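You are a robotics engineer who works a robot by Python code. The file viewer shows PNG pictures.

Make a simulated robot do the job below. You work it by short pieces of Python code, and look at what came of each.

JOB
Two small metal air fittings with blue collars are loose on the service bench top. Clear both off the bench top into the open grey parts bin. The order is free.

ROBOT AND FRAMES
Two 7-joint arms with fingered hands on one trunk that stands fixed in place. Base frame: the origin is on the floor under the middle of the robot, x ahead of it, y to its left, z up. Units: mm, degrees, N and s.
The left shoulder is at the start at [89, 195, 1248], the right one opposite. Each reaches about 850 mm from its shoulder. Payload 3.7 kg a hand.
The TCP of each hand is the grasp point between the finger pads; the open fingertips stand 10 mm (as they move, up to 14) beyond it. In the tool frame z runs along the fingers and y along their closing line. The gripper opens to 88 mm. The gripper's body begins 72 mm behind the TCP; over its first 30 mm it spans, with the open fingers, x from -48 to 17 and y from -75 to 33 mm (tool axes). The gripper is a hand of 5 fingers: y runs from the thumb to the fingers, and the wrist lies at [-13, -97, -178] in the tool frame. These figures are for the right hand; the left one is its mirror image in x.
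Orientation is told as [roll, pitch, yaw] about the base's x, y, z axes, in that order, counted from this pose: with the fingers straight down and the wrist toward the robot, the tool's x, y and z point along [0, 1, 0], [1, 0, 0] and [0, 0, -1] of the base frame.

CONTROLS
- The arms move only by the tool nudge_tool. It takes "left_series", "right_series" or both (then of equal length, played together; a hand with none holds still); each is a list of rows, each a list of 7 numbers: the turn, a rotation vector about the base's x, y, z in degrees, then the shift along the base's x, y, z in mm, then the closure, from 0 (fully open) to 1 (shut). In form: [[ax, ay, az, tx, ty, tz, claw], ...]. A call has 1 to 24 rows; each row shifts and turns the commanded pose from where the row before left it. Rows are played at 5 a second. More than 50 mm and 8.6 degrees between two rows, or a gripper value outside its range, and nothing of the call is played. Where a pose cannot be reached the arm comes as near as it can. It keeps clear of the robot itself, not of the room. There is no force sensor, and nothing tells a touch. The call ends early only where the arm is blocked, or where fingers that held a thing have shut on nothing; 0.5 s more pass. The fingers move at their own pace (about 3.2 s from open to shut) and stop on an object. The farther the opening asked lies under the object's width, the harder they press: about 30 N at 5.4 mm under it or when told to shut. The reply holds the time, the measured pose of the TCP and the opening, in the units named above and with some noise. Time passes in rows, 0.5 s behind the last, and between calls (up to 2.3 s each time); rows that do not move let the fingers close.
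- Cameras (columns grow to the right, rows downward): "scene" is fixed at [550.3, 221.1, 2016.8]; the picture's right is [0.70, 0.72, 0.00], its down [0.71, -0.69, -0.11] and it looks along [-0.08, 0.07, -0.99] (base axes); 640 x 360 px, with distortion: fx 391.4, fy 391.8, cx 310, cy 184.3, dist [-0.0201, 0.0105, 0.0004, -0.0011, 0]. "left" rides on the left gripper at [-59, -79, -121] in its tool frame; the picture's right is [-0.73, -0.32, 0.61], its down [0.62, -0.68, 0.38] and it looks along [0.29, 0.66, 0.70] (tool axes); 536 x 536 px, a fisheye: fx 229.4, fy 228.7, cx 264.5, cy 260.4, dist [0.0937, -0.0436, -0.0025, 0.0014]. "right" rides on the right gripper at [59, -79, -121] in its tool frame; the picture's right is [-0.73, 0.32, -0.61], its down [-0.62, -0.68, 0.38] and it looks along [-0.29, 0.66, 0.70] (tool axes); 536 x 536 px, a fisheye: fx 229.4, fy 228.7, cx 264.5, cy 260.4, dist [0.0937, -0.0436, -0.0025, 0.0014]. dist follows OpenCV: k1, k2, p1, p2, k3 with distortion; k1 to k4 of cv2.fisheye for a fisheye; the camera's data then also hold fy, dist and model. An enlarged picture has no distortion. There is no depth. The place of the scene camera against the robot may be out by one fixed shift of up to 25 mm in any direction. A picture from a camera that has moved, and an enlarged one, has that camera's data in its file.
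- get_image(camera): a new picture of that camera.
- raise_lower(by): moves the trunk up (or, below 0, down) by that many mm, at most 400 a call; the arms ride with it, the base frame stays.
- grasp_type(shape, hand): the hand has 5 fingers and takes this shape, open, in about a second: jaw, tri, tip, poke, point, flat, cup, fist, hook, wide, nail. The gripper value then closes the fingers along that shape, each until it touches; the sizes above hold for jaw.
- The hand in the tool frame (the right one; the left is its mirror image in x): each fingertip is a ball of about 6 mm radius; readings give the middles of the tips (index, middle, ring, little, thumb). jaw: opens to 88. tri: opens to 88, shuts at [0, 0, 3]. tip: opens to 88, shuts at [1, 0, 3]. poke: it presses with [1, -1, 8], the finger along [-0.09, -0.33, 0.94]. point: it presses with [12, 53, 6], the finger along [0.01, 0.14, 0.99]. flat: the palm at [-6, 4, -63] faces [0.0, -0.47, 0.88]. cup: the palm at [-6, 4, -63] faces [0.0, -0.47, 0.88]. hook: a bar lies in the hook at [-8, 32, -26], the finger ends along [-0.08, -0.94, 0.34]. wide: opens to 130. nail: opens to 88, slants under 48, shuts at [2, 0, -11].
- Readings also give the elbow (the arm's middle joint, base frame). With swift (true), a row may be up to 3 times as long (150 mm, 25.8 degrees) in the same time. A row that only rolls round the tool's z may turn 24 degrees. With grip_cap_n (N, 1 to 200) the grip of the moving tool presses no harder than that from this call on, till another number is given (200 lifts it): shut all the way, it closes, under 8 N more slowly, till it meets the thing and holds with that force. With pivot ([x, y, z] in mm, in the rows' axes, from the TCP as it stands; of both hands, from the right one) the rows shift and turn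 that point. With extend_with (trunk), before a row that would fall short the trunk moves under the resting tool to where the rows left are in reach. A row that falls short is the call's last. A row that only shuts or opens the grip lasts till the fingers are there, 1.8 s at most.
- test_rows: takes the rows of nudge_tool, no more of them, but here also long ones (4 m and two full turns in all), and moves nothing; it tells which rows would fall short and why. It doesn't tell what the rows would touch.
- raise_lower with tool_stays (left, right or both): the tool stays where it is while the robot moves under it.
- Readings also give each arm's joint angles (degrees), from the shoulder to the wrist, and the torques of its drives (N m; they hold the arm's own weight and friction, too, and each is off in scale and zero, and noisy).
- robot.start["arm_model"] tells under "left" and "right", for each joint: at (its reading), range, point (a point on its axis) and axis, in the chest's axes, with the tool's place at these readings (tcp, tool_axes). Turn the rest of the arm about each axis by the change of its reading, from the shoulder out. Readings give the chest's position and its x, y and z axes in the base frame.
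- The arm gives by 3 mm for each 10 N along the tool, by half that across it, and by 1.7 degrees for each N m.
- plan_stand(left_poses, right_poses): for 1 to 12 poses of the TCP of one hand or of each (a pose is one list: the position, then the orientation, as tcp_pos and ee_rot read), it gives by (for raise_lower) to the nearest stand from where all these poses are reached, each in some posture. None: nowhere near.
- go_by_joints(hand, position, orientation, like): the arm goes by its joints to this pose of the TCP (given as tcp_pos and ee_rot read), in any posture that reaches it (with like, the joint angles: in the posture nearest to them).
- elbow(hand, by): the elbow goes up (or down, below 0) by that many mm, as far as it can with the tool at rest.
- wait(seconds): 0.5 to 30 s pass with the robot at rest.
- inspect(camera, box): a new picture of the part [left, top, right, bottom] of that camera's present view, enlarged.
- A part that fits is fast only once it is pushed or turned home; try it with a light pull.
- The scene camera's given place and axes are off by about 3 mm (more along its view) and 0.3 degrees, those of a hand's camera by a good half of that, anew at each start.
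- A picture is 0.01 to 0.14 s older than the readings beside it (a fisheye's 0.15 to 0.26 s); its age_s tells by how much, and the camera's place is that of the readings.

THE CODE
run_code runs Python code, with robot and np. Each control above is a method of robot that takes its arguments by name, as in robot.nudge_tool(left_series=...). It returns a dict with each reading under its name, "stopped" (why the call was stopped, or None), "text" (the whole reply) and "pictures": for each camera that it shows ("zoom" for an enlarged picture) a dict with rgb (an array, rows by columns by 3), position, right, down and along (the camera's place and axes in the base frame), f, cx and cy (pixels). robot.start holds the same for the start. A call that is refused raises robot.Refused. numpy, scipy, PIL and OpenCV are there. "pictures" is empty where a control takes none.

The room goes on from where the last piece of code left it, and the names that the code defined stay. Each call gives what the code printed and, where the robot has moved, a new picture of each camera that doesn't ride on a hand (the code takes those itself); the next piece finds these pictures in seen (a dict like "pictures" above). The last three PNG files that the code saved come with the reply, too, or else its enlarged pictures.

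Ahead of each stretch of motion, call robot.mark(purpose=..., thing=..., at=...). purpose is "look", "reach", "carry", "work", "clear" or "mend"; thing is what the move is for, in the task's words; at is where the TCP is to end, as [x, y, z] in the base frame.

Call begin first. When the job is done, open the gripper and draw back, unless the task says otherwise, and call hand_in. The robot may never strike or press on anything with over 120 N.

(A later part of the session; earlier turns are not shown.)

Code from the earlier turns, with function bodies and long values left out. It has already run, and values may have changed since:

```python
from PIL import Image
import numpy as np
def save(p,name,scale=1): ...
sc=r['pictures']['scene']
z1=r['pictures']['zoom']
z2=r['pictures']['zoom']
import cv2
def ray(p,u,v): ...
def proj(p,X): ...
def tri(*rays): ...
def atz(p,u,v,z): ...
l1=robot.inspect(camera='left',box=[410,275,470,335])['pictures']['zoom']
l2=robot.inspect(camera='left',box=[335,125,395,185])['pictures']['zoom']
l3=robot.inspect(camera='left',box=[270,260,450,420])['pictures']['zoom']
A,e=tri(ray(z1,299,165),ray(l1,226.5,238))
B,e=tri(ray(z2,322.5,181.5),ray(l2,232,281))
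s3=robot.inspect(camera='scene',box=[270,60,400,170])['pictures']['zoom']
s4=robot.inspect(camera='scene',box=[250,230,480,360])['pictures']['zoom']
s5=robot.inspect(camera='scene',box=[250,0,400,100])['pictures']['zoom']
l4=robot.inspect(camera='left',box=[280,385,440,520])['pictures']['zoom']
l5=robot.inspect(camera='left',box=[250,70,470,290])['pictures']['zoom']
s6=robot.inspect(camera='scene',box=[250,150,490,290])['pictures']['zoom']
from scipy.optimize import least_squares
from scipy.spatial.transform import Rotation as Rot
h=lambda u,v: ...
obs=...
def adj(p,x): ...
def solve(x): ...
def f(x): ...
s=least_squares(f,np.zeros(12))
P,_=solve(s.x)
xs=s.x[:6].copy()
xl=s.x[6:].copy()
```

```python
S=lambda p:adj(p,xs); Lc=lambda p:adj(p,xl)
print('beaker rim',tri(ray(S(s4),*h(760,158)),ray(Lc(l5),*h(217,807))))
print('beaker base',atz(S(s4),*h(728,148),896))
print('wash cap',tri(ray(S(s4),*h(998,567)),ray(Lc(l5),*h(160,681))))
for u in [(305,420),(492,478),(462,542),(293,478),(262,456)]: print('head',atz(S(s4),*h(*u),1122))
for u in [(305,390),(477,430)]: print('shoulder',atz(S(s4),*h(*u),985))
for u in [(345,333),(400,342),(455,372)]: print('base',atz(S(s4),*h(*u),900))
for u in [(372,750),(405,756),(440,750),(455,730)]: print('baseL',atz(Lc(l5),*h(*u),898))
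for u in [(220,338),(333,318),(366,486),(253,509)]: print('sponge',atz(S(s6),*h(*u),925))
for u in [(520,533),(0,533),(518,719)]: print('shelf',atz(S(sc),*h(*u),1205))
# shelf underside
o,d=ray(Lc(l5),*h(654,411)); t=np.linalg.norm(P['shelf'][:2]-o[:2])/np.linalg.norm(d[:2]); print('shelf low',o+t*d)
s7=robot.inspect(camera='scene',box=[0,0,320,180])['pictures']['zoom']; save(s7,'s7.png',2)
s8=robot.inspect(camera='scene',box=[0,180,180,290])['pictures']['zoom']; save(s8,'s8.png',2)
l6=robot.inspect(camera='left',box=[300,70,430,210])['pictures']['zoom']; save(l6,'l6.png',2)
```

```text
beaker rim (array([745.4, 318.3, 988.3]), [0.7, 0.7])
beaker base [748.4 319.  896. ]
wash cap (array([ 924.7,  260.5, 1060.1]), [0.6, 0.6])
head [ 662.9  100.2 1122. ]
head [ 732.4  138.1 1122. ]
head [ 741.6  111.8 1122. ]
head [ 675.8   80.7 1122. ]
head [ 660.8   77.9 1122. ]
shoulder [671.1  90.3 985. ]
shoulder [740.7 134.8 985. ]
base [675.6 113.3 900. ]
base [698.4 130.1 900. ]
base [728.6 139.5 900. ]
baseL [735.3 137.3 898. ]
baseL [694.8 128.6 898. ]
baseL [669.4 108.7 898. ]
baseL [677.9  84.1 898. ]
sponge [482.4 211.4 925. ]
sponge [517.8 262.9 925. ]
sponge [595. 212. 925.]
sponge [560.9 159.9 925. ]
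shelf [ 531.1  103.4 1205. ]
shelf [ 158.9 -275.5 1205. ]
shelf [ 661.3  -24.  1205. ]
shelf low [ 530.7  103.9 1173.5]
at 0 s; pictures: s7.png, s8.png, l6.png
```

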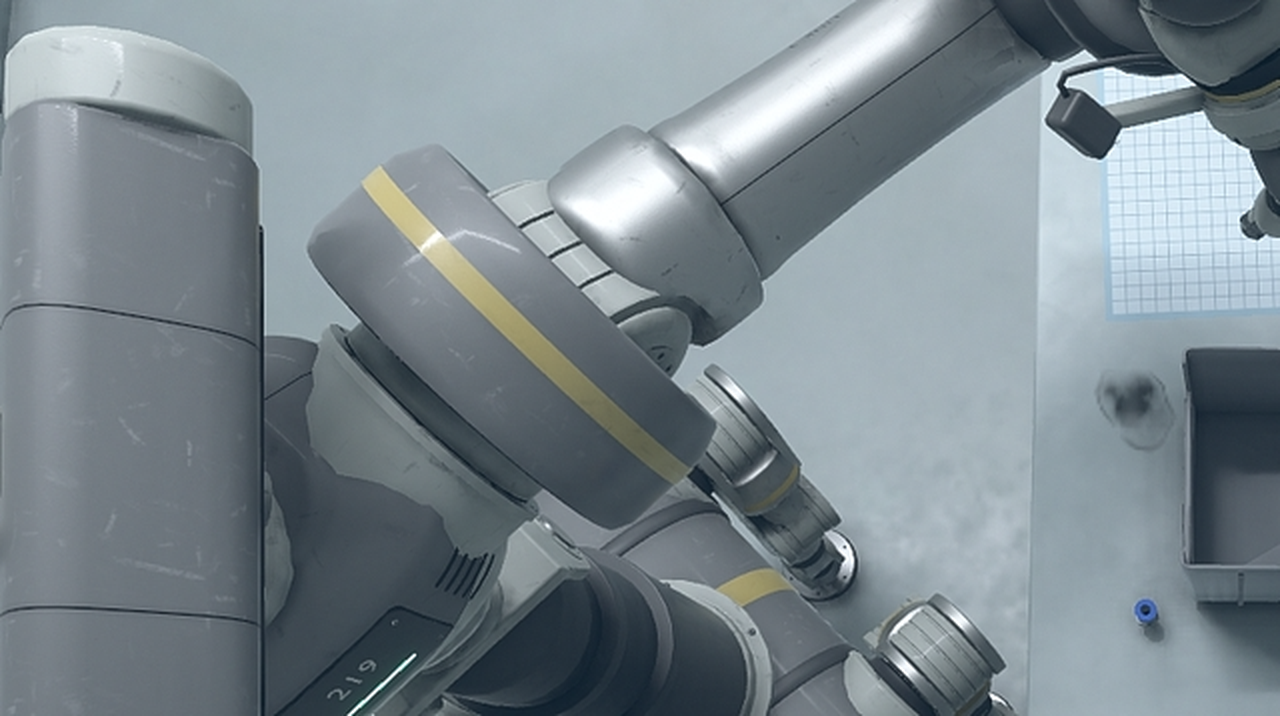

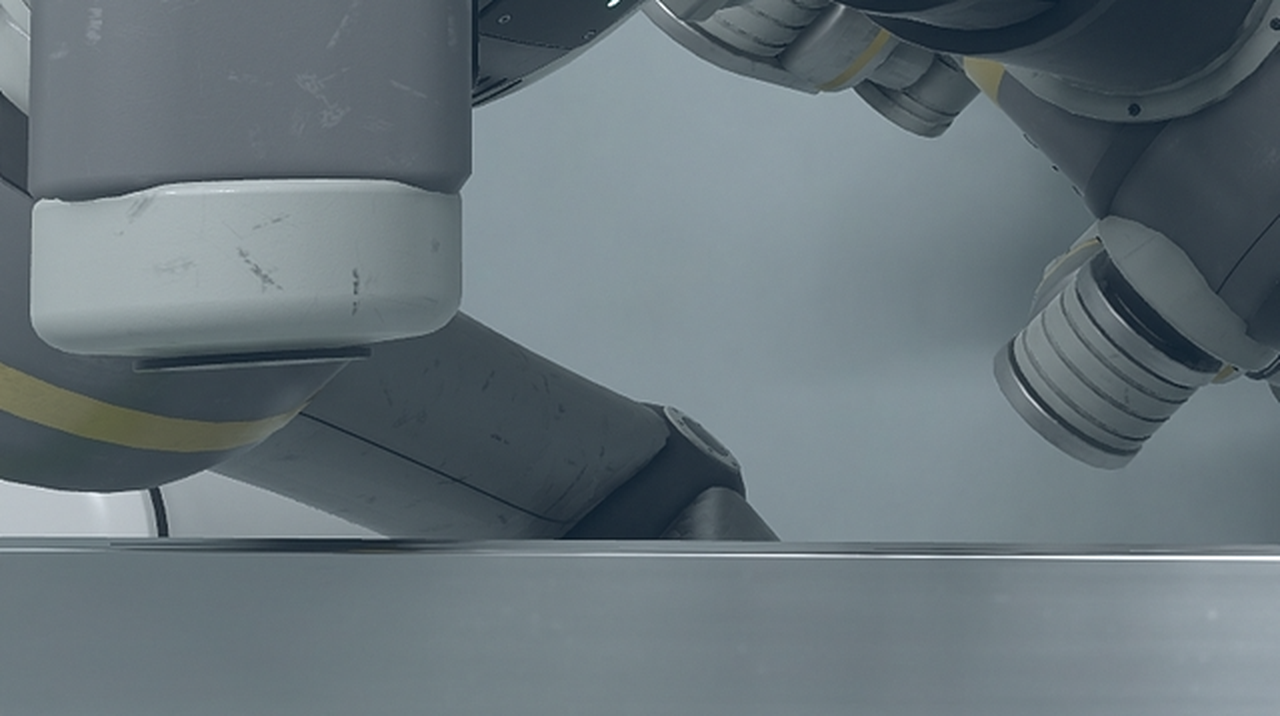

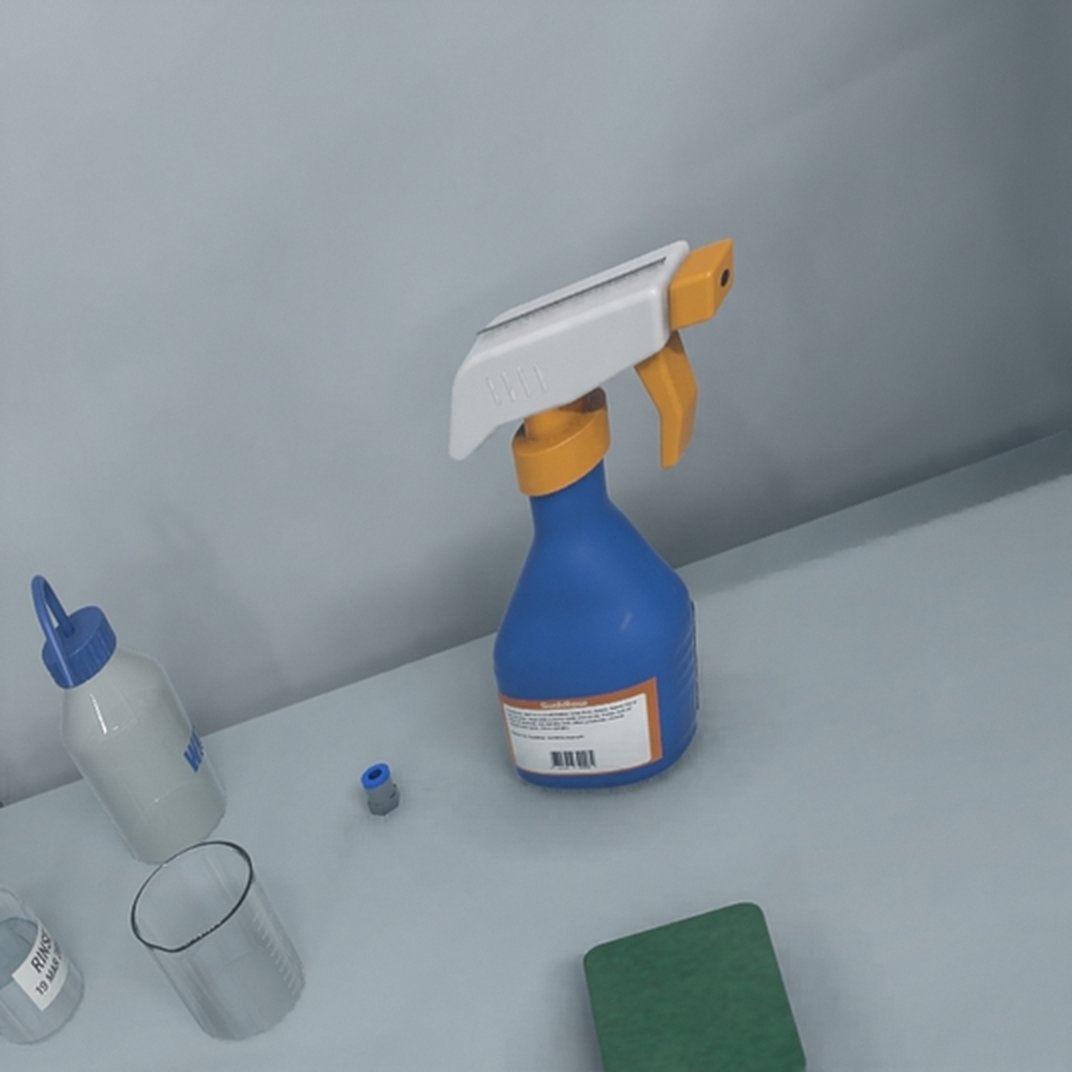

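```python
am=robot.start['arm_model']['left']
q0=np.array(am['at']); qr=np.array(am['range']); JP=np.array(am['point']); JA=np.array(am['axis']); JA/=np.linalg.norm(JA,axis=1)[:,None]
CP=np.array(robot.start['chest position']); CA=np.array(robot.start['chest axes']).T
R00=np.array([[0,1,0],[1,0,0],[0,0,-1.]]).T
def fk(q):
    R=np.eye(3); t=np.zeros(3); pts=[]
    Rs=Rot.from_rotvec(JA*np.radians(q-q0)[:,None]).as_matrix()
    for i in range(7):
        pts.append(CA@(R@JP[i]+t)+CP)
        t=t+R@(JP[i]-Rs[i]@JP[i]); R=R@Rs[i]
    return CA@(R@np.array(am['tcp'])+t)+CP, CA@R@np.array(am['tool_axes']).T, np.array(pts)
print(fk(q0))
def ori(yaw,tilt=0,lean=0):
    # tilt>0: fingers point forward; lean>0: wrist goes to tool +x
    return Rot.from_euler('z',yaw,degrees=True)*Rot.from_euler('y',-tilt,degrees=True)*Rot.from_euler('x',-lean,degrees=True)
def TM(R): return R.as_matrix()@R00
def ik(p,R,qi,w=0.02):
    M=TM(R)
    def f(q):
        a,b,_=fk(q)
        return np.r_[a-p,np.degrees(Rot.from_matrix(b@M.T).as_rotvec())*3,(q-qi)*w]
    s=least_squares(f,np.clip(qi,qr[:,0]+1,qr[:,1]-1),bounds=(qr[:,0],qr[:,1]))
    return s.x,np.linalg.norm(s.fun[:6])
# obstacles as point clouds
from scipy.spatial import cKDTree
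def cyl(c,a,b,z0,z1,ang=0,n=2):
    t=np.linspace(0,2*np.pi,60); x=a*np.sign(np.cos(t))*abs(np.cos(t))**(2/n); y=b*np.sign(np.sin(t))*abs(np.sin(t))**(2/n)
    ca,sa=np.cos(np.radians(ang)),np.sin(np.radians(ang))
    return np.array([[c[0]+ca*u-sa*v,c[1]+sa*u+ca*v,z] for u,v in zip(x,y) for z in np.linspace(z0,z1,int((z1-z0)/4)+2)])
def wall(a,b,z0,z1):
    a=np.array(a,float);b=np.array(b,float)
    return np.array([[*(a+(b-a)*t),z] for t in np.linspace(0,1,int(np.linalg.norm(b-a)/4)) for z in np.linspace(z0,z1,int((z1-z0)/4)+2)])
OB={'spray':np.vstack([cyl((706,108),44,27,896,995,27,3),cyl((708,109),32,22,995,1025,27),cyl((710,110),18,18,1025,1090),cyl((698,104),50,14,1070,1125,27,5)]),
'beaker':cyl((747,319),37,37,896,990),
'wash':np.vstack([cyl((925,260),37,37,896,1030),cyl((925,260),22,22,1030,1062),wall((925,260),(860,285),1060,1110)]),
'rinse':cyl((873,417),36,36,896,1040),
'shelf':np.vstack([wall((531,104),(159,-275),1172,1210),wall((531,104),(700,-61),1172,1210)]),
'bin':np.vstack([wall((366,362),(530,528),896,1022),wall((530,528),(426,631),896,1022),wall((426,631),(263,465),896,1022),wall((263,465),(366,362),896,985)]),
'sponge':cyl((539,211),48,32,896,927,-33,6),
'black':np.vstack([wall((560,600),(440,720),896,1060),wall((560,600),(700,740),896,1060)])}
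KD={k:cKDTree(v) for k,v in OB.items()}
def seg(a,b,r0,r1,n=8): 
    a=np.array(a,float);b=np.array(b,float); return [[*(a+(b-a)*t),r0+(r1-r0)*t] for t in np.linspace(0,1,n)]
def handsph(gap=40):
    g=gap/2+6; H=[]
    for x in (-5,9,23,37):
        H+=seg([x,g,2],[x,g+14,-32],8,10,4)+seg([x,g+14,-32],[x,22,-72],10,13,4)+seg([x,22,-72],[x*.7+4,-40,-122],14,20,5)
    H+=seg([0,-g,2],[0,-g-16,-35],8,12,4)+seg([0,-g-16,-35],[3,-35,-95],13,22,4)
    H+=seg([13,-50,-130],[13,-97,-178],35,45,4)
    H+=[[-63,-89,-131,25]]+seg([-63,-89,-131],[0,-62,-142],10,10,5)
    return np.array(H)
def clear(p,R,q=None,gap=40):
    H=handsph(gap); C=H[:,:3]@TM(R).T+p; r=H[:,3]
    if q is not None:
        _,_,pts=fk(q); Aa=np.array(seg(pts[1],pts[3],52,45,12)+seg(pts[3],pts[5],45,42,12)); C=np.vstack([C,Aa[:,:3]]); r=np.r_[r,Aa[:,3]]
    return {k:int((KD[k].query(C)[0]-r).min()) for k in KD}
SH=fk(q0)[2][1]
gB=np.array([795,182.7,910]); gA=np.array([351.8,334,910])
for yaw in (0,-15,-30,-45,-60,-75):
  for tilt in (0,10,20):
    for lean in (-30,-20,-10,0,10,20):
        R=ori(yaw,tilt,lean); W=gB+TM(R)@[13,-97,-178]; d=np.linalg.norm(W-SH); c=clear(gB,R)
        if d<640 and c['spray']>5: print(yaw,tilt,lean,round(d),W,c['spray'],c['beaker'],c['wash'])
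```

```text
(array([ 360.1,  476.1, 1269.9]), array([[ 0.,  1.,  0.],
       [ 1., -0., -0.],
       [-0., -0., -1.]]), array([[  88.2,  124.6, 1248.4],
       [  88.2,  194.6, 1248.4],
       [  85.4,  291.4, 1224. ],
       [  95.7,  523.7, 1190.9],
       [ 153.5,  532.3, 1275.3],
       [ 263.2,  488.8, 1447.7],
       [ 296.3,  488.8, 1403.7]]))
0 0 20 637 [ 698.   255.8 1072.8] 15 18 48
0 10 20 618 [ 671.2  255.8 1053.5] 19 14 51
0 20 20 604 [ 648.2  255.8 1029.8] 26 14 56
-15 10 0 616 [ 676.2  228.  1068.5] 7 44 54
-15 10 10 628 [ 685.   257.4 1063.6] 25 23 49
-15 20 0 601 [ 651.5  234.6 1044.1] 15 36 59
-15 20 10 614 [ 661.1  263.8 1039.4] 35 14 54
-15 20 20 631 [ 672.1  291.3 1029.8] 51 -6 49
-30 0 -10 635 [ 701.9  215.5 1087.6] 8 61 59
-30 10 -20 603 [ 662.1  203.2 1062.3] 8 66 63
-30 10 -10 616 [ 676.5  230.2 1068. ] 21 48 62
-30 10 0 633 [ 692.   257.2 1068.5] 37 30 56
-30 20 -20 592 [ 640.9  215.5 1038.2] 14 58 65
-30 20 -10 604 [ 654.4  243.  1043.7] 31 37 63
-30 20 0 621 [ 669.8  270.  1044.1] 47 17 59
-45 0 -20 627 [ 692.   216.9 1081.7] 19 63 66
-45 10 -30 598 [ 652.8  215.  1051.4] 6 63 69
-45 10 -20 614 [ 672.   236.9 1062.3] 21 47 66
-45 10 -10 634 [ 692.8  259.2 1068. ] 37 32 65
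-45 20 -30 592 [ 636.7  231.  1027.8] 11 53 70
-45 20 -20 607 [ 654.6  254.3 1038.2] 25 33 67
-45 20 -10 627 [ 674.8  277.3 1043.7] 39 14 65
-60 0 -30 618 [ 679.2  227.8 1070.7] 10 57 76
-60 10 -30 613 [ 666.   250.7 1051.4] 14 39 75
-60 10 -20 634 [ 690.2  266.9 1062.3] 27 28 73
-60 20 -30 613 [ 654.6  270.4 1027.8] 18 23 74
-60 20 -20 633 [ 677.9  288.2 1038.2] 29 8 73
-75 0 -30 635 [ 694.8  256.3 1070.7] 12 39 85
-75 10 -30 637 [ 688.   281.8 1051.4] 16 17 84
at 0 s; pictures: none, as the robot has not moved
```

```python
# bin front wall and floor
print('floor corner',tri(ray(S(s3),*h(906,284)),ray(Lc(l3),*h(160,455))))
print('front wall top',tri(ray(S(s3),*h(397,250)),ray(Lc(l3),*h(662,642))))
print('base corner',atz(S(z1),387,150,896),'rim corner',atz(S(z1),364,88,1021))
gA=np.array([351.8,334,913])
for yaw in (-15,-30,-45,-60):
  for tilt in (0,10):
    for lean in (-30,-20,-10):
        R=ori(yaw,tilt,lean); q,e=ik(gA,R,q0); c=clear(gA,R,q)
        print(yaw,tilt,lean,round(e,1),q,fk(q)[2][3],c['bin'])
uu=np.array([.703,.711,0]); vv=np.array([-.711,.703,0]); BC=np.array([396.5,496.5,0])
for yaw in (0,15,30):
  for tilt in (0,10):
    for lean in (-20,-10,0):
      best=max(((clear(BC+u*uu+v*vv+[0,0,920],ori(yaw,tilt,lean),gap=35)['bin'],u,v) for u in range(-30,50,10) for v in range(-30,31,5)))
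      print('bin',yaw,tilt,lean,best)
```

```text
floor corner (array([425.5, 624.1, 900.3]), [1.5, 1.5])
front wall top (array([270.7, 457.7, 968.4]), [0.3, 0.3])
base corner [368.2 366.  896. ] rim corner [ 365.9  360.5 1021. ]
-15 0 -30 8.7 [-29.2  43.4   8.  144.    4.8 -69.4   8.4] [ -30.6  426.2 1038.9] 7
-15 0 -20 0.2 [-29.8  39.5  16.9 144.   20.5 -69.1   2.9] [ -41.   412.9 1030.9] 6
-15 0 -10 0.0 [-28.6  37.2  23.4 140.9  36.  -69.4  -1.7] [ -40.9  405.4 1023.6] -4
-15 10 -30 5.7 [-34.5  26.4  14.9 144.    2.7 -53.4  -3.2] [ -87.1  349.5 1009.8] 5
-15 10 -20 0.0 [-33.2  25.5  22.2 143.8  21.4 -56.6  -9.2] [ -83.3  347.9 1006.1] 4
-15 10 -10 0.0 [-31.6  25.7  28.1 140.8  38.5 -59.1 -13.5] [ -76.   351.8 1003.5] -6
-30 0 -30 1.0 [-35.3  38.8  18.3 144.   20.2 -58.2 -14.3] [ -62.8  410.3 1042.7] 18
-30 0 -20 0.0 [-33.   39.3  23.4 141.5  36.3 -61.8 -17.2] [ -52.7  414.6 1040.1] 12
-30 0 -10 0.0 [-29.5  39.   27.1 137.4  50.7 -66.5 -20.2] [ -40.6  414.7 1032.5] -1
-30 10 -30 0.0 [-37.8  26.5  23.4 142.5  27.1 -46.1 -27. ] [ -99.8  353.9 1022.8] 15
-30 10 -20 0.0 [-35.4  28.7  28.2 140.   43.5 -51.9 -29.9] [ -86.3  366.9 1021.4] 9
-30 10 -10 0.0 [-31.   28.5  32.1 136.1  57.6 -60.  -33.4] [ -68.8  367.6 1009.5] -1
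-45 0 -30 0.0 [-38.7  39.6  25.1 141.   40.2 -51.  -36.8] [ -72.1  416.4 1056.7] 20
-45 0 -20 0.0 [-33.7  40.1  27.8 137.8  53.6 -59.8 -38.7] [ -53.1  419.7 1045.9] 14
-45 0 -10 0.0 [-27.7  40.2  29.  133.2  64.1 -68.8 -39.1] [ -31.4  420.3 1033. ] -3
-45 10 -30 0.0 [-39.7  30.5  29.2 138.   53.7 -43.2 -51.9] [ -98.5  376.2 1039.1] 20
-45 10 -20 0.0 [-32.5  28.5  32.9 135.   64.5 -57.7 -54. ] [ -75.   367.9 1013.9] 10
-45 10 -10 0.0 [-26.3  29.1  34.5 130.6  71.9 -69.  -52.1] [-48.2 371.3 999.7] -5
-60 0 -30 0.0 [-36.6  37.6  30.1 136.5  62.1 -54.5 -64.1] [ -70.1  409.4 1047.3] 14
-60 0 -20 0.0 [-29.9  38.7  30.4 133.2  68.4 -66.3 -60.4] [ -42.7  414.7 1033.8] 12
-60 0 -10 0.0 [-23.6  40.7  29.2 128.6  74.3 -75.7 -56. ] [ -14.3  422.8 1026.9] -3
-60 10 -30 0.0 [-30.   23.1  35.8 132.3  74.3 -62.3 -80. ] [-74.3 341.4 996. ] 14
-60 10 -20 0.0 [-25.4  27.   35.8 129.2  77.3 -71.7 -72.4] [-47.8 361.4 992.8] 7
-60 10 -10 0.0 [-20.6  30.7  34.6 124.7  81.1 -79.9 -66.1] [-20.4 378.9 991.7] -5
bin 0 0 -20 (23, -20, 5)
bin 0 0 -10 (21, 30, -5)
bin 0 0 0 (16, 30, -15)
bin 0 10 -20 (14, -10, -15)
bin 0 10 -10 (9, 40, -20)
bin 0 10 0 (4, 40, -30)
bin 15 0 -20 (24, -30, 20)
bin 15 0 -10 (27, -20, 0)
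bin 15 0 0 (23, 30, -15)
bin 15 10 -20 (19, -20, 5)
bin 15 10 -10 (21, -10, -15)
bin 15 10 0 (12, 40, -25)
bin 30 0 -20 (8, -30, 25)
bin 30 0 -10 (15, -30, 20)
bin 30 0 0 (19, -30, -5)
bin 30 10 -20 (13, -30, 20)
bin 30 10 -10 (17, -30, 10)
bin 30 10 0 (21, -30, -15)
at 0 s; pictures: none, as the robot has not moved
```

```python
from scipy.spatial.transform import Slerp
from math import comb
im=np.array(Image.open('s5.png')).copy(); H=handsph(88); C=H[:,:3]@R00.T+[360.1,476,1268.7]; ps=S(s5)
for c,r in zip(C,H[:,3]):
    u=proj(ps,c)[0]*2; cv2.circle(im,(int(u[0]),int(u[1])),int(2*r*ps['f']/((c-ps['position'])@ps['along'])),(255,0,0),1)
Image.fromarray(im).save('ov.png')
cur={'p':np.array([360.1,476.0,1268.7]),'R':ori(0),'c':0.0}
def bez(Ps,t):
    n=len(Ps)-1; return sum(comb(n,i)*(1-t)**(n-i)*t**i*np.array(P_,float) for i,P_ in enumerate(Ps))
sm=lambda x:(lambda y:y*y*(3-2*y))(np.clip(x,0,1))
def path(ctrl,R1,c1,n,rw=(0,1),cw=(0,1),st=None):
    st=st or cur
    Ps=[st['p']]+list(ctrl); T=np.linspace(0,1,400); X=np.array([bez(Ps,t) for t in T]); s=np.r_[0,np.cumsum(np.linalg.norm(np.diff(X,axis=0),axis=1))]
    k=np.arange(n)+.5; m=min(3,n/2); v=np.minimum(1,np.minimum(k,n-k)/m); fr=np.cumsum(v)/v.sum()
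    sl=Slerp([0,1],Rot.concatenate([st['R'],R1])); out=[]
    for a in fr:
        p=bez(Ps,np.interp(a*s[-1],s,T)); out.append((p,sl(float(np.clip((a-rw[0])/(rw[1]-rw[0]),0,1))),st['c']+(c1-st['c'])*float(np.clip((a-cw[0])/(cw[1]-cw[0]),0,1))))
    return out
def rows(W,st=None):
    st=st or cur; p,R=st['p'],st['R']; o=[]
    for a,b,c in W:
        o.append([*map(float,np.degrees((b*R.inv()).as_rotvec())),*map(float,a-p),float(c)]); p,R=a,b
    return o
def check(W,q):
    for (p,R,c),r in zip(W,rows(W)):
        q,e=ik(p,R,q); cl=clear(p,R,q,gap=max(16,88*(1-c))); k=sorted(cl,key=cl.get)[:3]
        print(p,round(np.linalg.norm(r[3:6])),round(np.linalg.norm(r[:3]),1),round(e,1),{a:cl[a] for a in k})
    return q
def show(r):
    print(r['stopped'],{k:r[k] for k in ('clock','left_tcp_pos','left_ee_rot','left_finger_gap','left_fingertips','left_joint angles','left_joint torques','left_elbow','chest position','right_tcp_pos')})
def go(W,**kw):
    global last
    last=robot.nudge_tool(left_series=rows(W),**kw); cur.update(p=W[-1][0],R=W[-1][1],c=W[-1][2]); show(last); return last
RA=ori(-35,0,-24); zA=TM(RA)[:,2]
preA=gA-55*zA
W=path([[310,330,1200],gA-200*zA,preA],RA,0.5,13,rw=(0,.75),cw=(0,.8))
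check(W,q0)
print(robot.test_rows(left_series=rows(W+[(gA,RA,.5)]))['text'])
```

```text
[ 358.2  470.4 1266. ] 7 0.9 0.0 {'bin': 195, 'black': 260, 'shelf': 329}
[ 352.5  453.6 1257.5] 20 2.8 0.0 {'bin': 190, 'black': 266, 'shelf': 329}
[ 343.7  426.2 1241.9] 33 4.7 0.0 {'bin': 182, 'black': 277, 'shelf': 329}
[ 334.3  394.8 1220.4] 39 5.6 0.0 {'bin': 173, 'black': 291, 'shelf': 299}
[ 326.5  365.6 1195.3] 39 5.6 1.6 {'bin': 164, 'shelf': 273, 'black': 305}
[ 320.8  340.  1166.2] 39 5.6 25.4 {'bin': 140, 'shelf': 255, 'sponge': 282}
[ 317.7  319.4 1133. ] 39 5.6 45.2 {'bin': 115, 'shelf': 243, 'sponge': 252}
[ 317.7  305.7 1096.3] 39 5.6 58.1 {'bin': 87, 'sponge': 222, 'shelf': 239}
[ 320.9  299.8 1057.7] 39 5.6 61.6 {'bin': 62, 'sponge': 194, 'shelf': 246}
[ 326.7  301.6 1019. ] 39 0.0 54.3 {'bin': 41, 'sponge': 169, 'shelf': 257}
[333.1 308.  987.6] 33 0.0 41.5 {'bin': 34, 'sponge': 152, 'shelf': 269}
[337.5 313.6 969.2] 20 0.0 31.3 {'bin': 30, 'sponge': 144, 'shelf': 277}
[339.  315.7 963.2] 7 0.0 27.5 {'bin': 29, 'sponge': 141, 'shelf': 280}
left hand would fall short: row 6, 7, 8, 9, 10, 11, 12, 13, 14 (row 6: joint 4 at its end (1 is at the shoulder); short by 41.0 mm and 6.0 degrees; another posture of the arm reaches the last pose; with extend_with the robot looks for a place from which the rows are in reach)
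left fingertips at the last pose, as now bent (base frame): [[390.0, 303.0, 910.0], [398.0, 314.0, 915.0], [405.0, 323.0, 923.0], [407.0, 329.0, 943.0], [311.0, 364.0, 913.0]]
at 0 s; pictures: scene, ov.png
```

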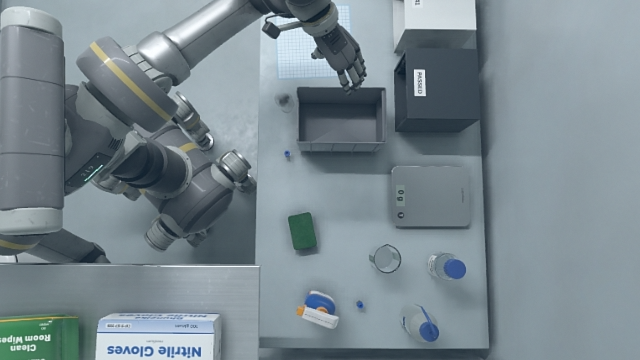

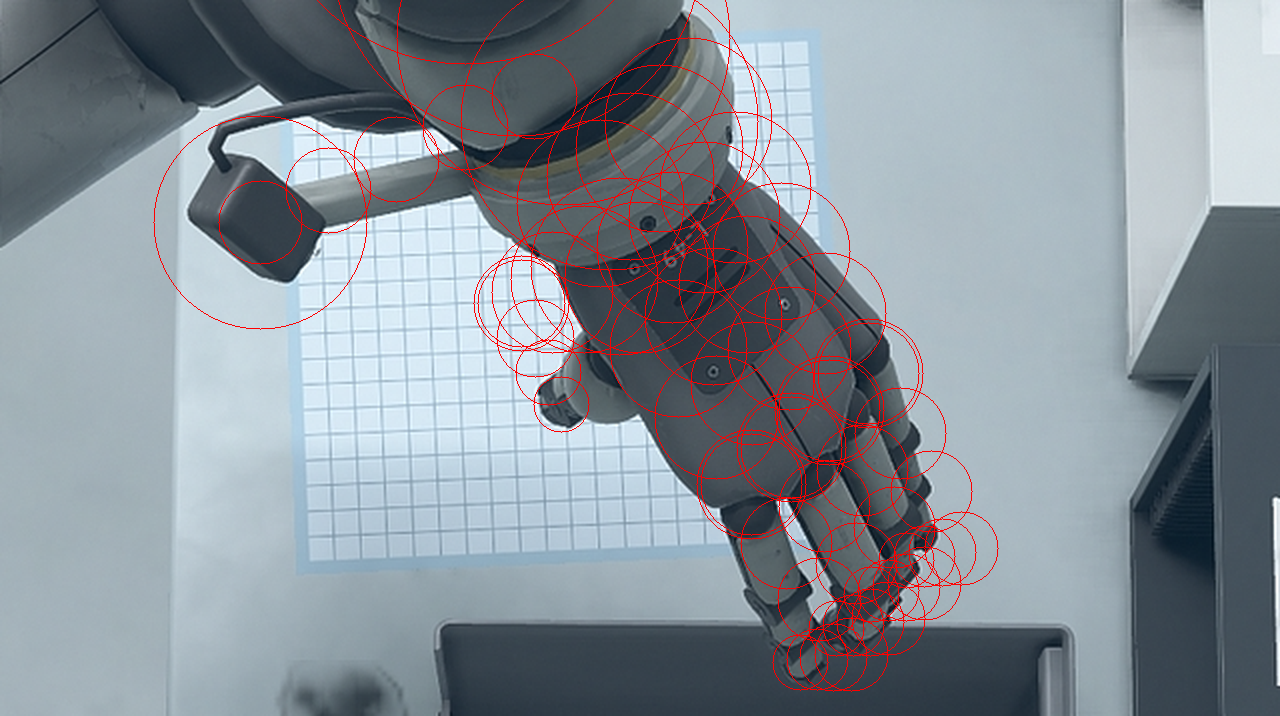

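```python
for a in (144,140,135,30,20,10,2):
    q=q0.copy(); q[3]=a; print(a,np.linalg.norm(fk(q)[2][5]-SH))
dW=lambda p,R:np.linalg.norm(p+TM(R)@[13,-97,-178]-SH)
for yaw in (-40,-50,-60,-70):
  for tilt in (-8,0):
    for lean in (-28,-22,-18):
        R=ori(yaw,tilt,lean)
        print(yaw,tilt,lean,[(round(dW(gA+o,R)),clear(gA+o,R,gap=40)['bin']) for o in ([0,0,0],[0,-6,25],[8,-12,50],[35,-20,100],[55,-10,150])])
```

```text
144 255.95421563122667
140 276.2825213882701
135 301.23841759115646
30 633.7379666445859
20 640.6961091887523
10 642.7857118204464
2 640.94005805292
-40 -8 -28 [(262, 23), (245, 27), (234, 26), (233, 22), (248, 44)]
-40 -8 -22 [(273, 21), (256, 27), (247, 26), (248, 22), (265, 44)]
-40 -8 -18 [(281, 14), (265, 24), (256, 26), (259, 22), (276, 44)]
-40 0 -28 [(267, 23), (249, 27), (236, 26), (230, 22), (241, 41)]
-40 0 -22 [(277, 17), (259, 23), (248, 26), (244, 22), (258, 41)]
-40 0 -18 [(285, 11), (268, 18), (257, 26), (255, 21), (269, 41)]
-50 -8 -28 [(272, 18), (255, 22), (244, 21), (243, 19), (257, 44)]
-50 -8 -22 [(283, 18), (266, 23), (257, 21), (258, 18), (275, 44)]
-50 -8 -18 [(291, 15), (275, 23), (267, 21), (269, 18), (287, 44)]
-50 0 -28 [(281, 18), (263, 22), (251, 21), (244, 17), (256, 41)]
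-50 0 -22 [(291, 17), (274, 23), (263, 21), (259, 17), (273, 41)]
-50 0 -18 [(299, 10), (282, 19), (272, 21), (270, 16), (285, 41)]
-60 -8 -28 [(284, 14), (267, 18), (257, 17), (255, 15), (270, 44)]
-60 -8 -22 [(294, 14), (278, 18), (269, 17), (270, 15), (287, 44)]
-60 -8 -18 [(302, 13), (287, 18), (279, 17), (281, 15), (299, 44)]
-60 0 -28 [(297, 14), (279, 18), (267, 17), (262, 13), (274, 41)]
-60 0 -22 [(307, 14), (290, 18), (280, 17), (276, 13), (291, 41)]
-60 0 -18 [(314, 8), (298, 18), (289, 17), (287, 13), (302, 41)]
-70 -8 -28 [(298, 10), (281, 14), (271, 12), (270, 13), (285, 45)]
-70 -8 -22 [(307, 10), (292, 14), (283, 13), (284, 13), (301, 45)]
-70 -8 -18 [(315, 10), (300, 14), (292, 13), (295, 13), (313, 45)]
-70 0 -28 [(314, 10), (297, 14), (286, 12), (281, 9), (294, 43)]
-70 0 -22 [(323, 10), (307, 14), (297, 13), (295, 9), (309, 42)]
-70 0 -18 [(330, 7), (315, 13), (306, 12), (305, 9), (321, 42)]
at 0 s; pictures: none, as the robot has not moved
```

```python
RA=ori(-50,0,-22)
preA=gA+[10,-11,40]
W=path([[450,370,1200],gA+[55,-35,120],preA],RA,0.5,13,rw=(0,.8),cw=(0,.8))
qA=check(W,q0); print([round(dW(p,R)) for p,R,c in W])
print(robot.test_rows(left_series=rows(W+[(gA+[2,-4,22],RA,.5),(gA,RA,.5)]))['text'])
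```

```text
[ 363.8  471.6 1265.8] 6 1.1 0.0 {'bin': 197, 'black': 256, 'shelf': 329}
[ 374.1  458.3 1256.1] 19 3.4 0.0 {'bin': 195, 'black': 252, 'shelf': 329}
[ 388.7  436.5 1237.3] 32 5.7 0.0 {'bin': 192, 'black': 246, 'shelf': 322}
[ 401.6  411.5 1210.8] 39 6.8 0.0 {'bin': 182, 'black': 241, 'shelf': 286}
[ 409.5  388.4 1180.7] 39 6.8 0.0 {'bin': 149, 'black': 242, 'shelf': 256}
[ 412.6  367.8 1148.1] 39 6.8 0.0 {'bin': 114, 'shelf': 233, 'sponge': 239}
[ 411.4  350.1 1113.6] 39 6.8 0.0 {'bin': 80, 'sponge': 203, 'shelf': 217}
[ 406.4  335.7 1078. ] 39 6.8 0.0 {'bin': 47, 'sponge': 171, 'shelf': 214}
[ 397.8  325.  1041.8] 39 6.8 0.0 {'bin': 18, 'sponge': 145, 'shelf': 225}
[ 385.9  319.1 1005.4] 39 3.4 0.0 {'bin': 11, 'sponge': 127, 'shelf': 239}
[373.4 318.9 975.7] 32 0.0 0.0 {'bin': 15, 'sponge': 120, 'shelf': 257}
[364.8 321.5 958.5] 19 0.0 0.0 {'bin': 18, 'sponge': 121, 'shelf': 271}
[361.8 323.  953. ] 6 0.0 0.0 {'bin': 19, 'sponge': 122, 'shelf': 276}
[393, 383, 367, 346, 325, 306, 289, 276, 267, 264, 265, 268, 269]
every row is in reach
left fingertips at the last pose, as now bent (base frame): [[381.0, 295.0, 910.0], [392.0, 302.0, 914.0], [401.0, 310.0, 922.0], [404.0, 316.0, 942.0], [320.0, 373.0, 913.0]]
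at 0 s; pictures: scene
```

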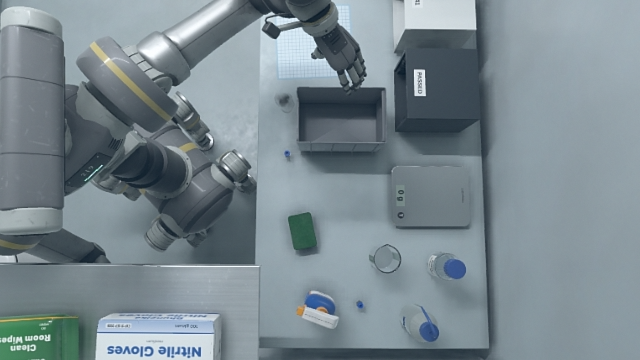

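```python
preA=gA+[11,-14,40]
W=path([[455,360,1200],gA+[66,-58,120],preA],RA,0.5,14,rw=(0,.8),cw=(0,.7))
qA=check(W,q0); print([round(dW(p,R)) for p,R,c in W])
t=robot.test_rows(left_series=rows(W+[(gA+[2,-4,22],RA,.5),(gA,RA,.5)]))['text']; print(t)
if t.startswith('every row') and min(clear(p,R,gap=50)['bin'] for p,R,c in W)>=15:
    robot.mark(purpose='reach',thing='near air fitting',at=gA.tolist())
    go(W)
    L1=robot.get_image(camera='left')['pictures']['left']; save(L1,'L1.png',2)
    u=proj(L1,gA)[0]; print(u)
    a1=robot.inspect(camera='left',box=[int(u[0]-55),int(u[1]-55),int(u[0]+55),int(u[1]+55)])['pictures']['zoom']; save(a1,'a1.png',2)
```

```text
[ 363.5  471.7 1266.1] 6 1.0 0.0 {'bin': 197, 'black': 257, 'shelf': 329}
[ 373.3  458.9 1257.7] 18 3.1 0.0 {'bin': 196, 'black': 253, 'shelf': 329}
[ 387.7  437.6 1241.5] 30 5.1 0.0 {'bin': 194, 'black': 248, 'shelf': 325}
[ 401.3  412.6 1218.8] 36 6.2 0.0 {'bin': 189, 'black': 245, 'shelf': 290}
[ 411.   389.  1192.9] 36 6.2 0.0 {'bin': 160, 'black': 246, 'shelf': 258}
[ 416.6  367.2 1164.3] 36 6.2 0.0 {'bin': 130, 'shelf': 233, 'sponge': 252}
[ 418.4  347.8 1133.5] 36 6.2 0.0 {'bin': 101, 'shelf': 213, 'sponge': 218}
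[ 416.3  331.4 1101.1] 36 6.2 0.0 {'bin': 72, 'sponge': 185, 'shelf': 202}
[ 410.6  318.7 1067.5] 36 6.2 0.0 {'bin': 46, 'sponge': 156, 'shelf': 205}
[ 401.2  310.5 1033.3] 36 6.2 0.0 {'bin': 27, 'sponge': 132, 'shelf': 216}
[388.3 308.2 999.4] 36 1.9 0.0 {'bin': 20, 'sponge': 118, 'shelf': 231}
[374.9 312.2 972.5] 30 0.0 0.0 {'bin': 21, 'sponge': 114, 'shelf': 252}
[365.9 317.6 957.6] 18 0.0 0.0 {'bin': 20, 'sponge': 117, 'shelf': 268}
[362.8 320.  953. ] 6 0.0 0.0 {'bin': 20, 'sponge': 119, 'shelf': 273}
[393, 384, 369, 350, 331, 312, 295, 281, 270, 263, 261, 263, 266, 268]
every row is in reach
left fingertips at the last pose, as now bent (base frame): [[381.0, 294.0, 910.0], [392.0, 302.0, 914.0], [401.0, 310.0, 922.0], [404.0, 315.0, 942.0], [320.0, 373.0, 913.0]]
None {'clock': 3.3, 'left_tcp_pos': [363.0, 320.5, 954.5], 'left_ee_rot': [21.9, -0.1, -49.9], 'left_finger_gap': 43.6, 'left_fingertips': [[-5.0, 27.7, 2.9], [8.9, 27.9, 2.4], [23.5, 27.7, -0.3], [35.4, 29.7, -11.2], [0.1, -28.3, 2.2]], 'left_joint angles': [-32.8, 47.1, 30.2, 141.6, 57.7, -61.5, -35.6], 'left_joint torques': [1.06, 6.05, 5.39, 3.18, 0.24, 0.47, 0.1], 'left_elbow': [-29.5, 448.9, 1066.2], 'chest position': [69.2, -0.3, 1251.2], 'right_tcp_pos': [532.3, -193.5, 922.5]}
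[327.2 321.9]
at 3 s; pictures: scene, L1.png, a1.png
```

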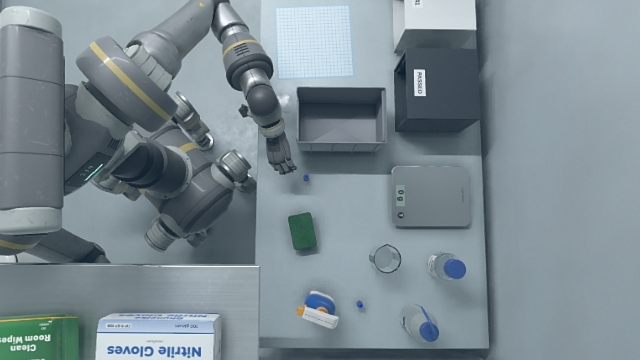

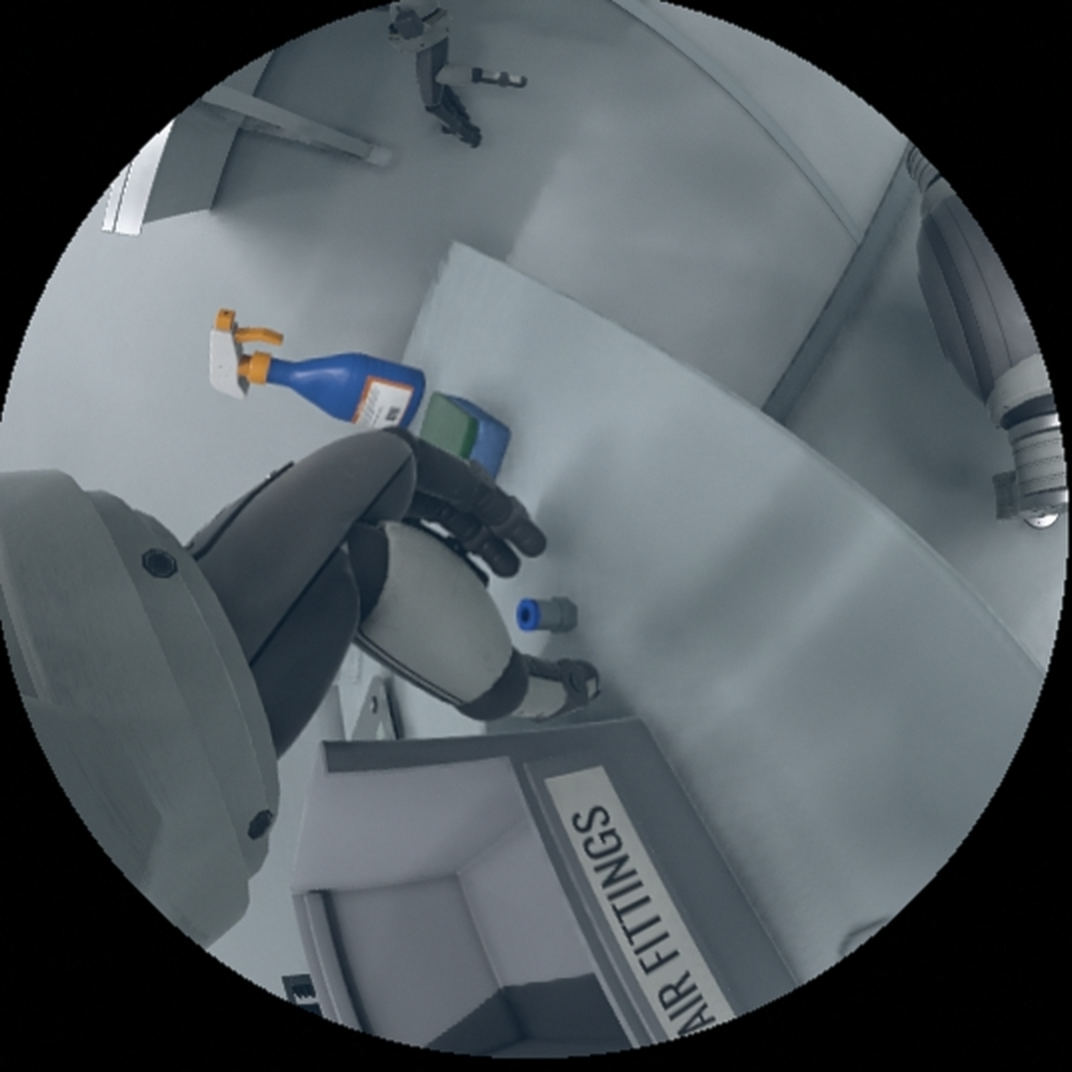

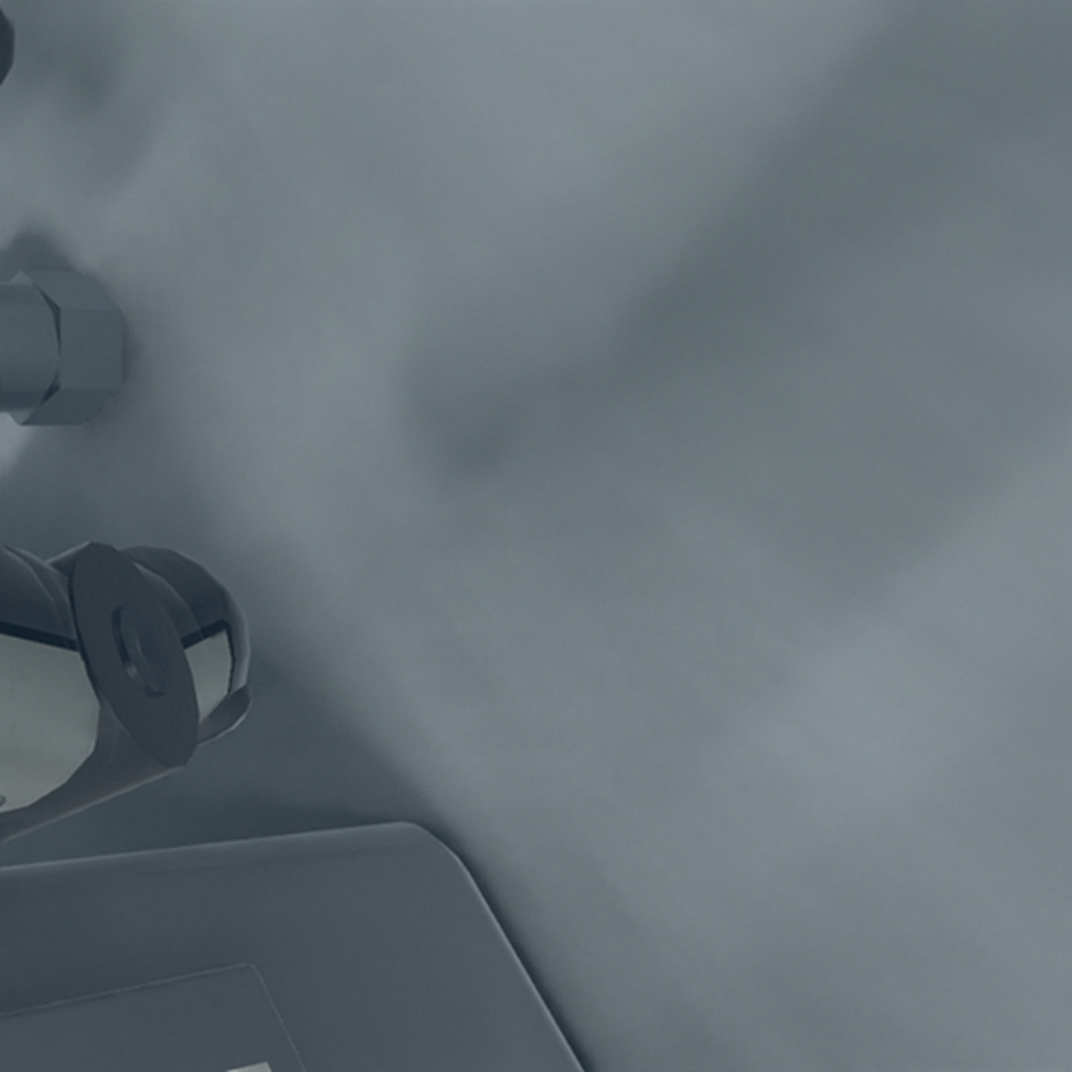

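```python
a2=robot.inspect(camera='left',box=[235,270,310,345])['pictures']['zoom']; save(a2,'a2.png',2)
z3=robot.inspect(camera='scene',box=[262,140,335,195])['pictures']['zoom']; save(z3,'z3.png',2)
z4=robot.inspect(camera='scene',box=[330,280,390,330])['pictures']['zoom']; save(z4,'z4.png')
def blue(p):
    a=p['rgb'].astype(int); m=((a[...,2]-a[...,0]>70)&(a[...,2]-a[...,1]>40)).astype(np.uint8)
    n,lab,st,ce=cv2.connectedComponentsWithStats(m); return [(ce[i].round(1).tolist(),st[i].tolist()) for i in range(1,n) if st[i][4]>30]
for p in (a2,z3,z4,z2): print(blue(p))
```

```text
[([195.3, 254.3], [155, 195, 80, 116, 6040])]
[([368.6, 241.9], [351, 224, 36, 36, 802])]
[([60.9, 164.0], [0, 104, 140, 118, 10183]), ([321.9, 180.8], [301, 159, 43, 45, 1183]), ([634.6, 270.1], [630, 266, 10, 10, 61])]
[([60.0, 163.7], [0, 104, 139, 116, 9951]), ([321.9, 180.8], [301, 159, 43, 45, 1178]), ([636.5, 270.4], [631, 266, 9, 9, 31])]
at 3 s; pictures: a2.png, z3.png, z4.png
```

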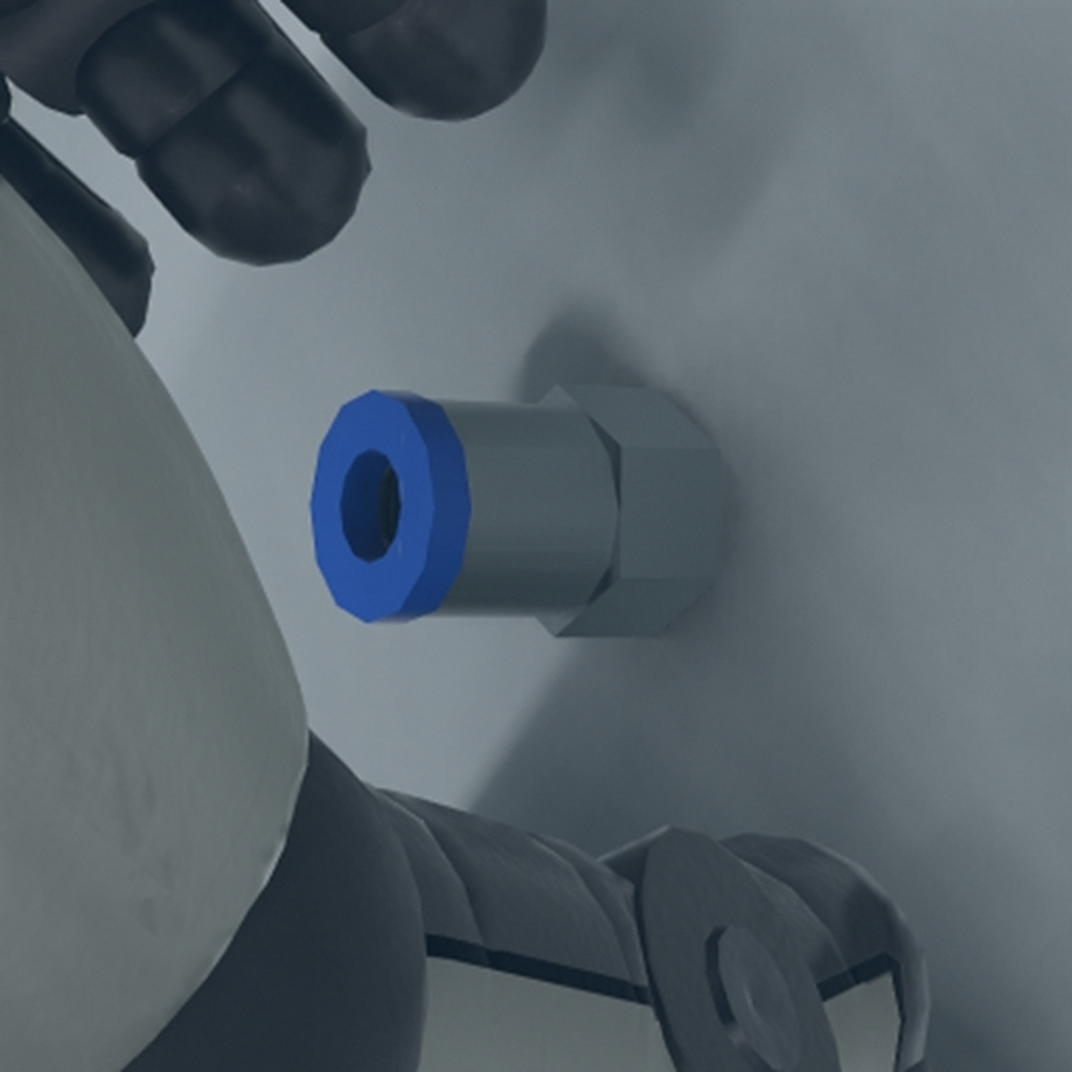

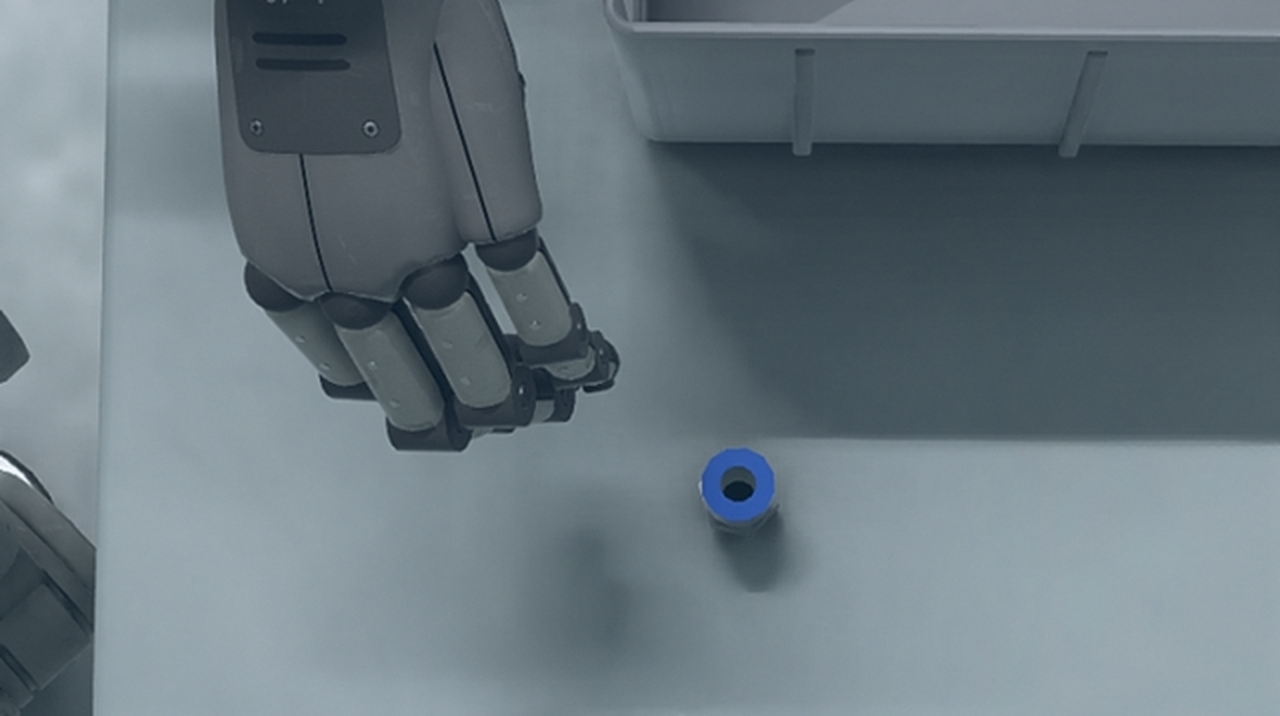

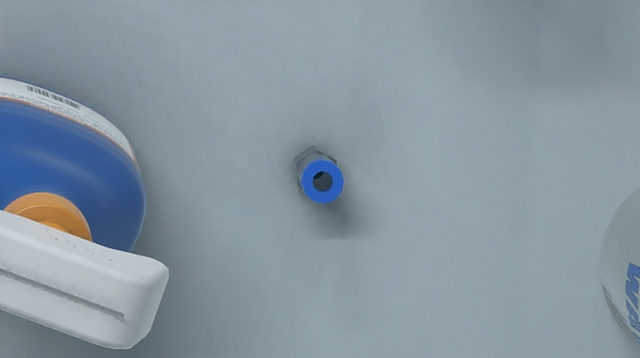

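```python
A2,e=tri(ray(S(z3),368.6,241.9),ray(a2,*h(372,506))); print(A2,e)
print('dia',231/2/a2['f']*((A2-a2['position'])@a2['along']), 36.5/z3['f']*((A2-z3['position'])@z3['along']))
for z in (892,894,896,898): print(z,proj(a2,[A2[0],A2[1],z])*2)
g=np.array([A2[0],A2[1],912])
for yaw in (-50,-35,-20,0,15,30):
    print(yaw,[(lean,round(dW(g,ori(yaw,0,lean))),clear(g,ori(yaw,0,lean),gap=44)['bin']) for lean in (-22,-15,-8,0)])
```

```text
[438.5 325.5 916.7] [1.4, 1.4]
dia 17.536693794185094 15.88406771674755
892 [[633.  492.1]]
894 [[613.1 491.6]]
896 [[592.9 491.2]]
898 [[572.5 490.8]]
-50 [(-22, 342, -5), (-15, 358, -3), (-8, 377, -1), (0, 399, 0)]
-35 [(-22, 324, 7), (-15, 338, 1), (-8, 355, 0), (0, 376, -2)]
-20 [(-22, 313, 22), (-15, 324, 12), (-8, 337, 4), (0, 354, -1)]
0 [(-22, 313, 43), (-15, 316, 29), (-8, 322, 16), (0, 332, 3)]
15 [(-22, 322, 53), (-15, 319, 42), (-8, 318, 28), (0, 321, 11)]
30 [(-22, 339, 42), (-15, 330, 41), (-8, 323, 36), (0, 318, 20)]
at 3 s; pictures: none, as the robot has not moved
```

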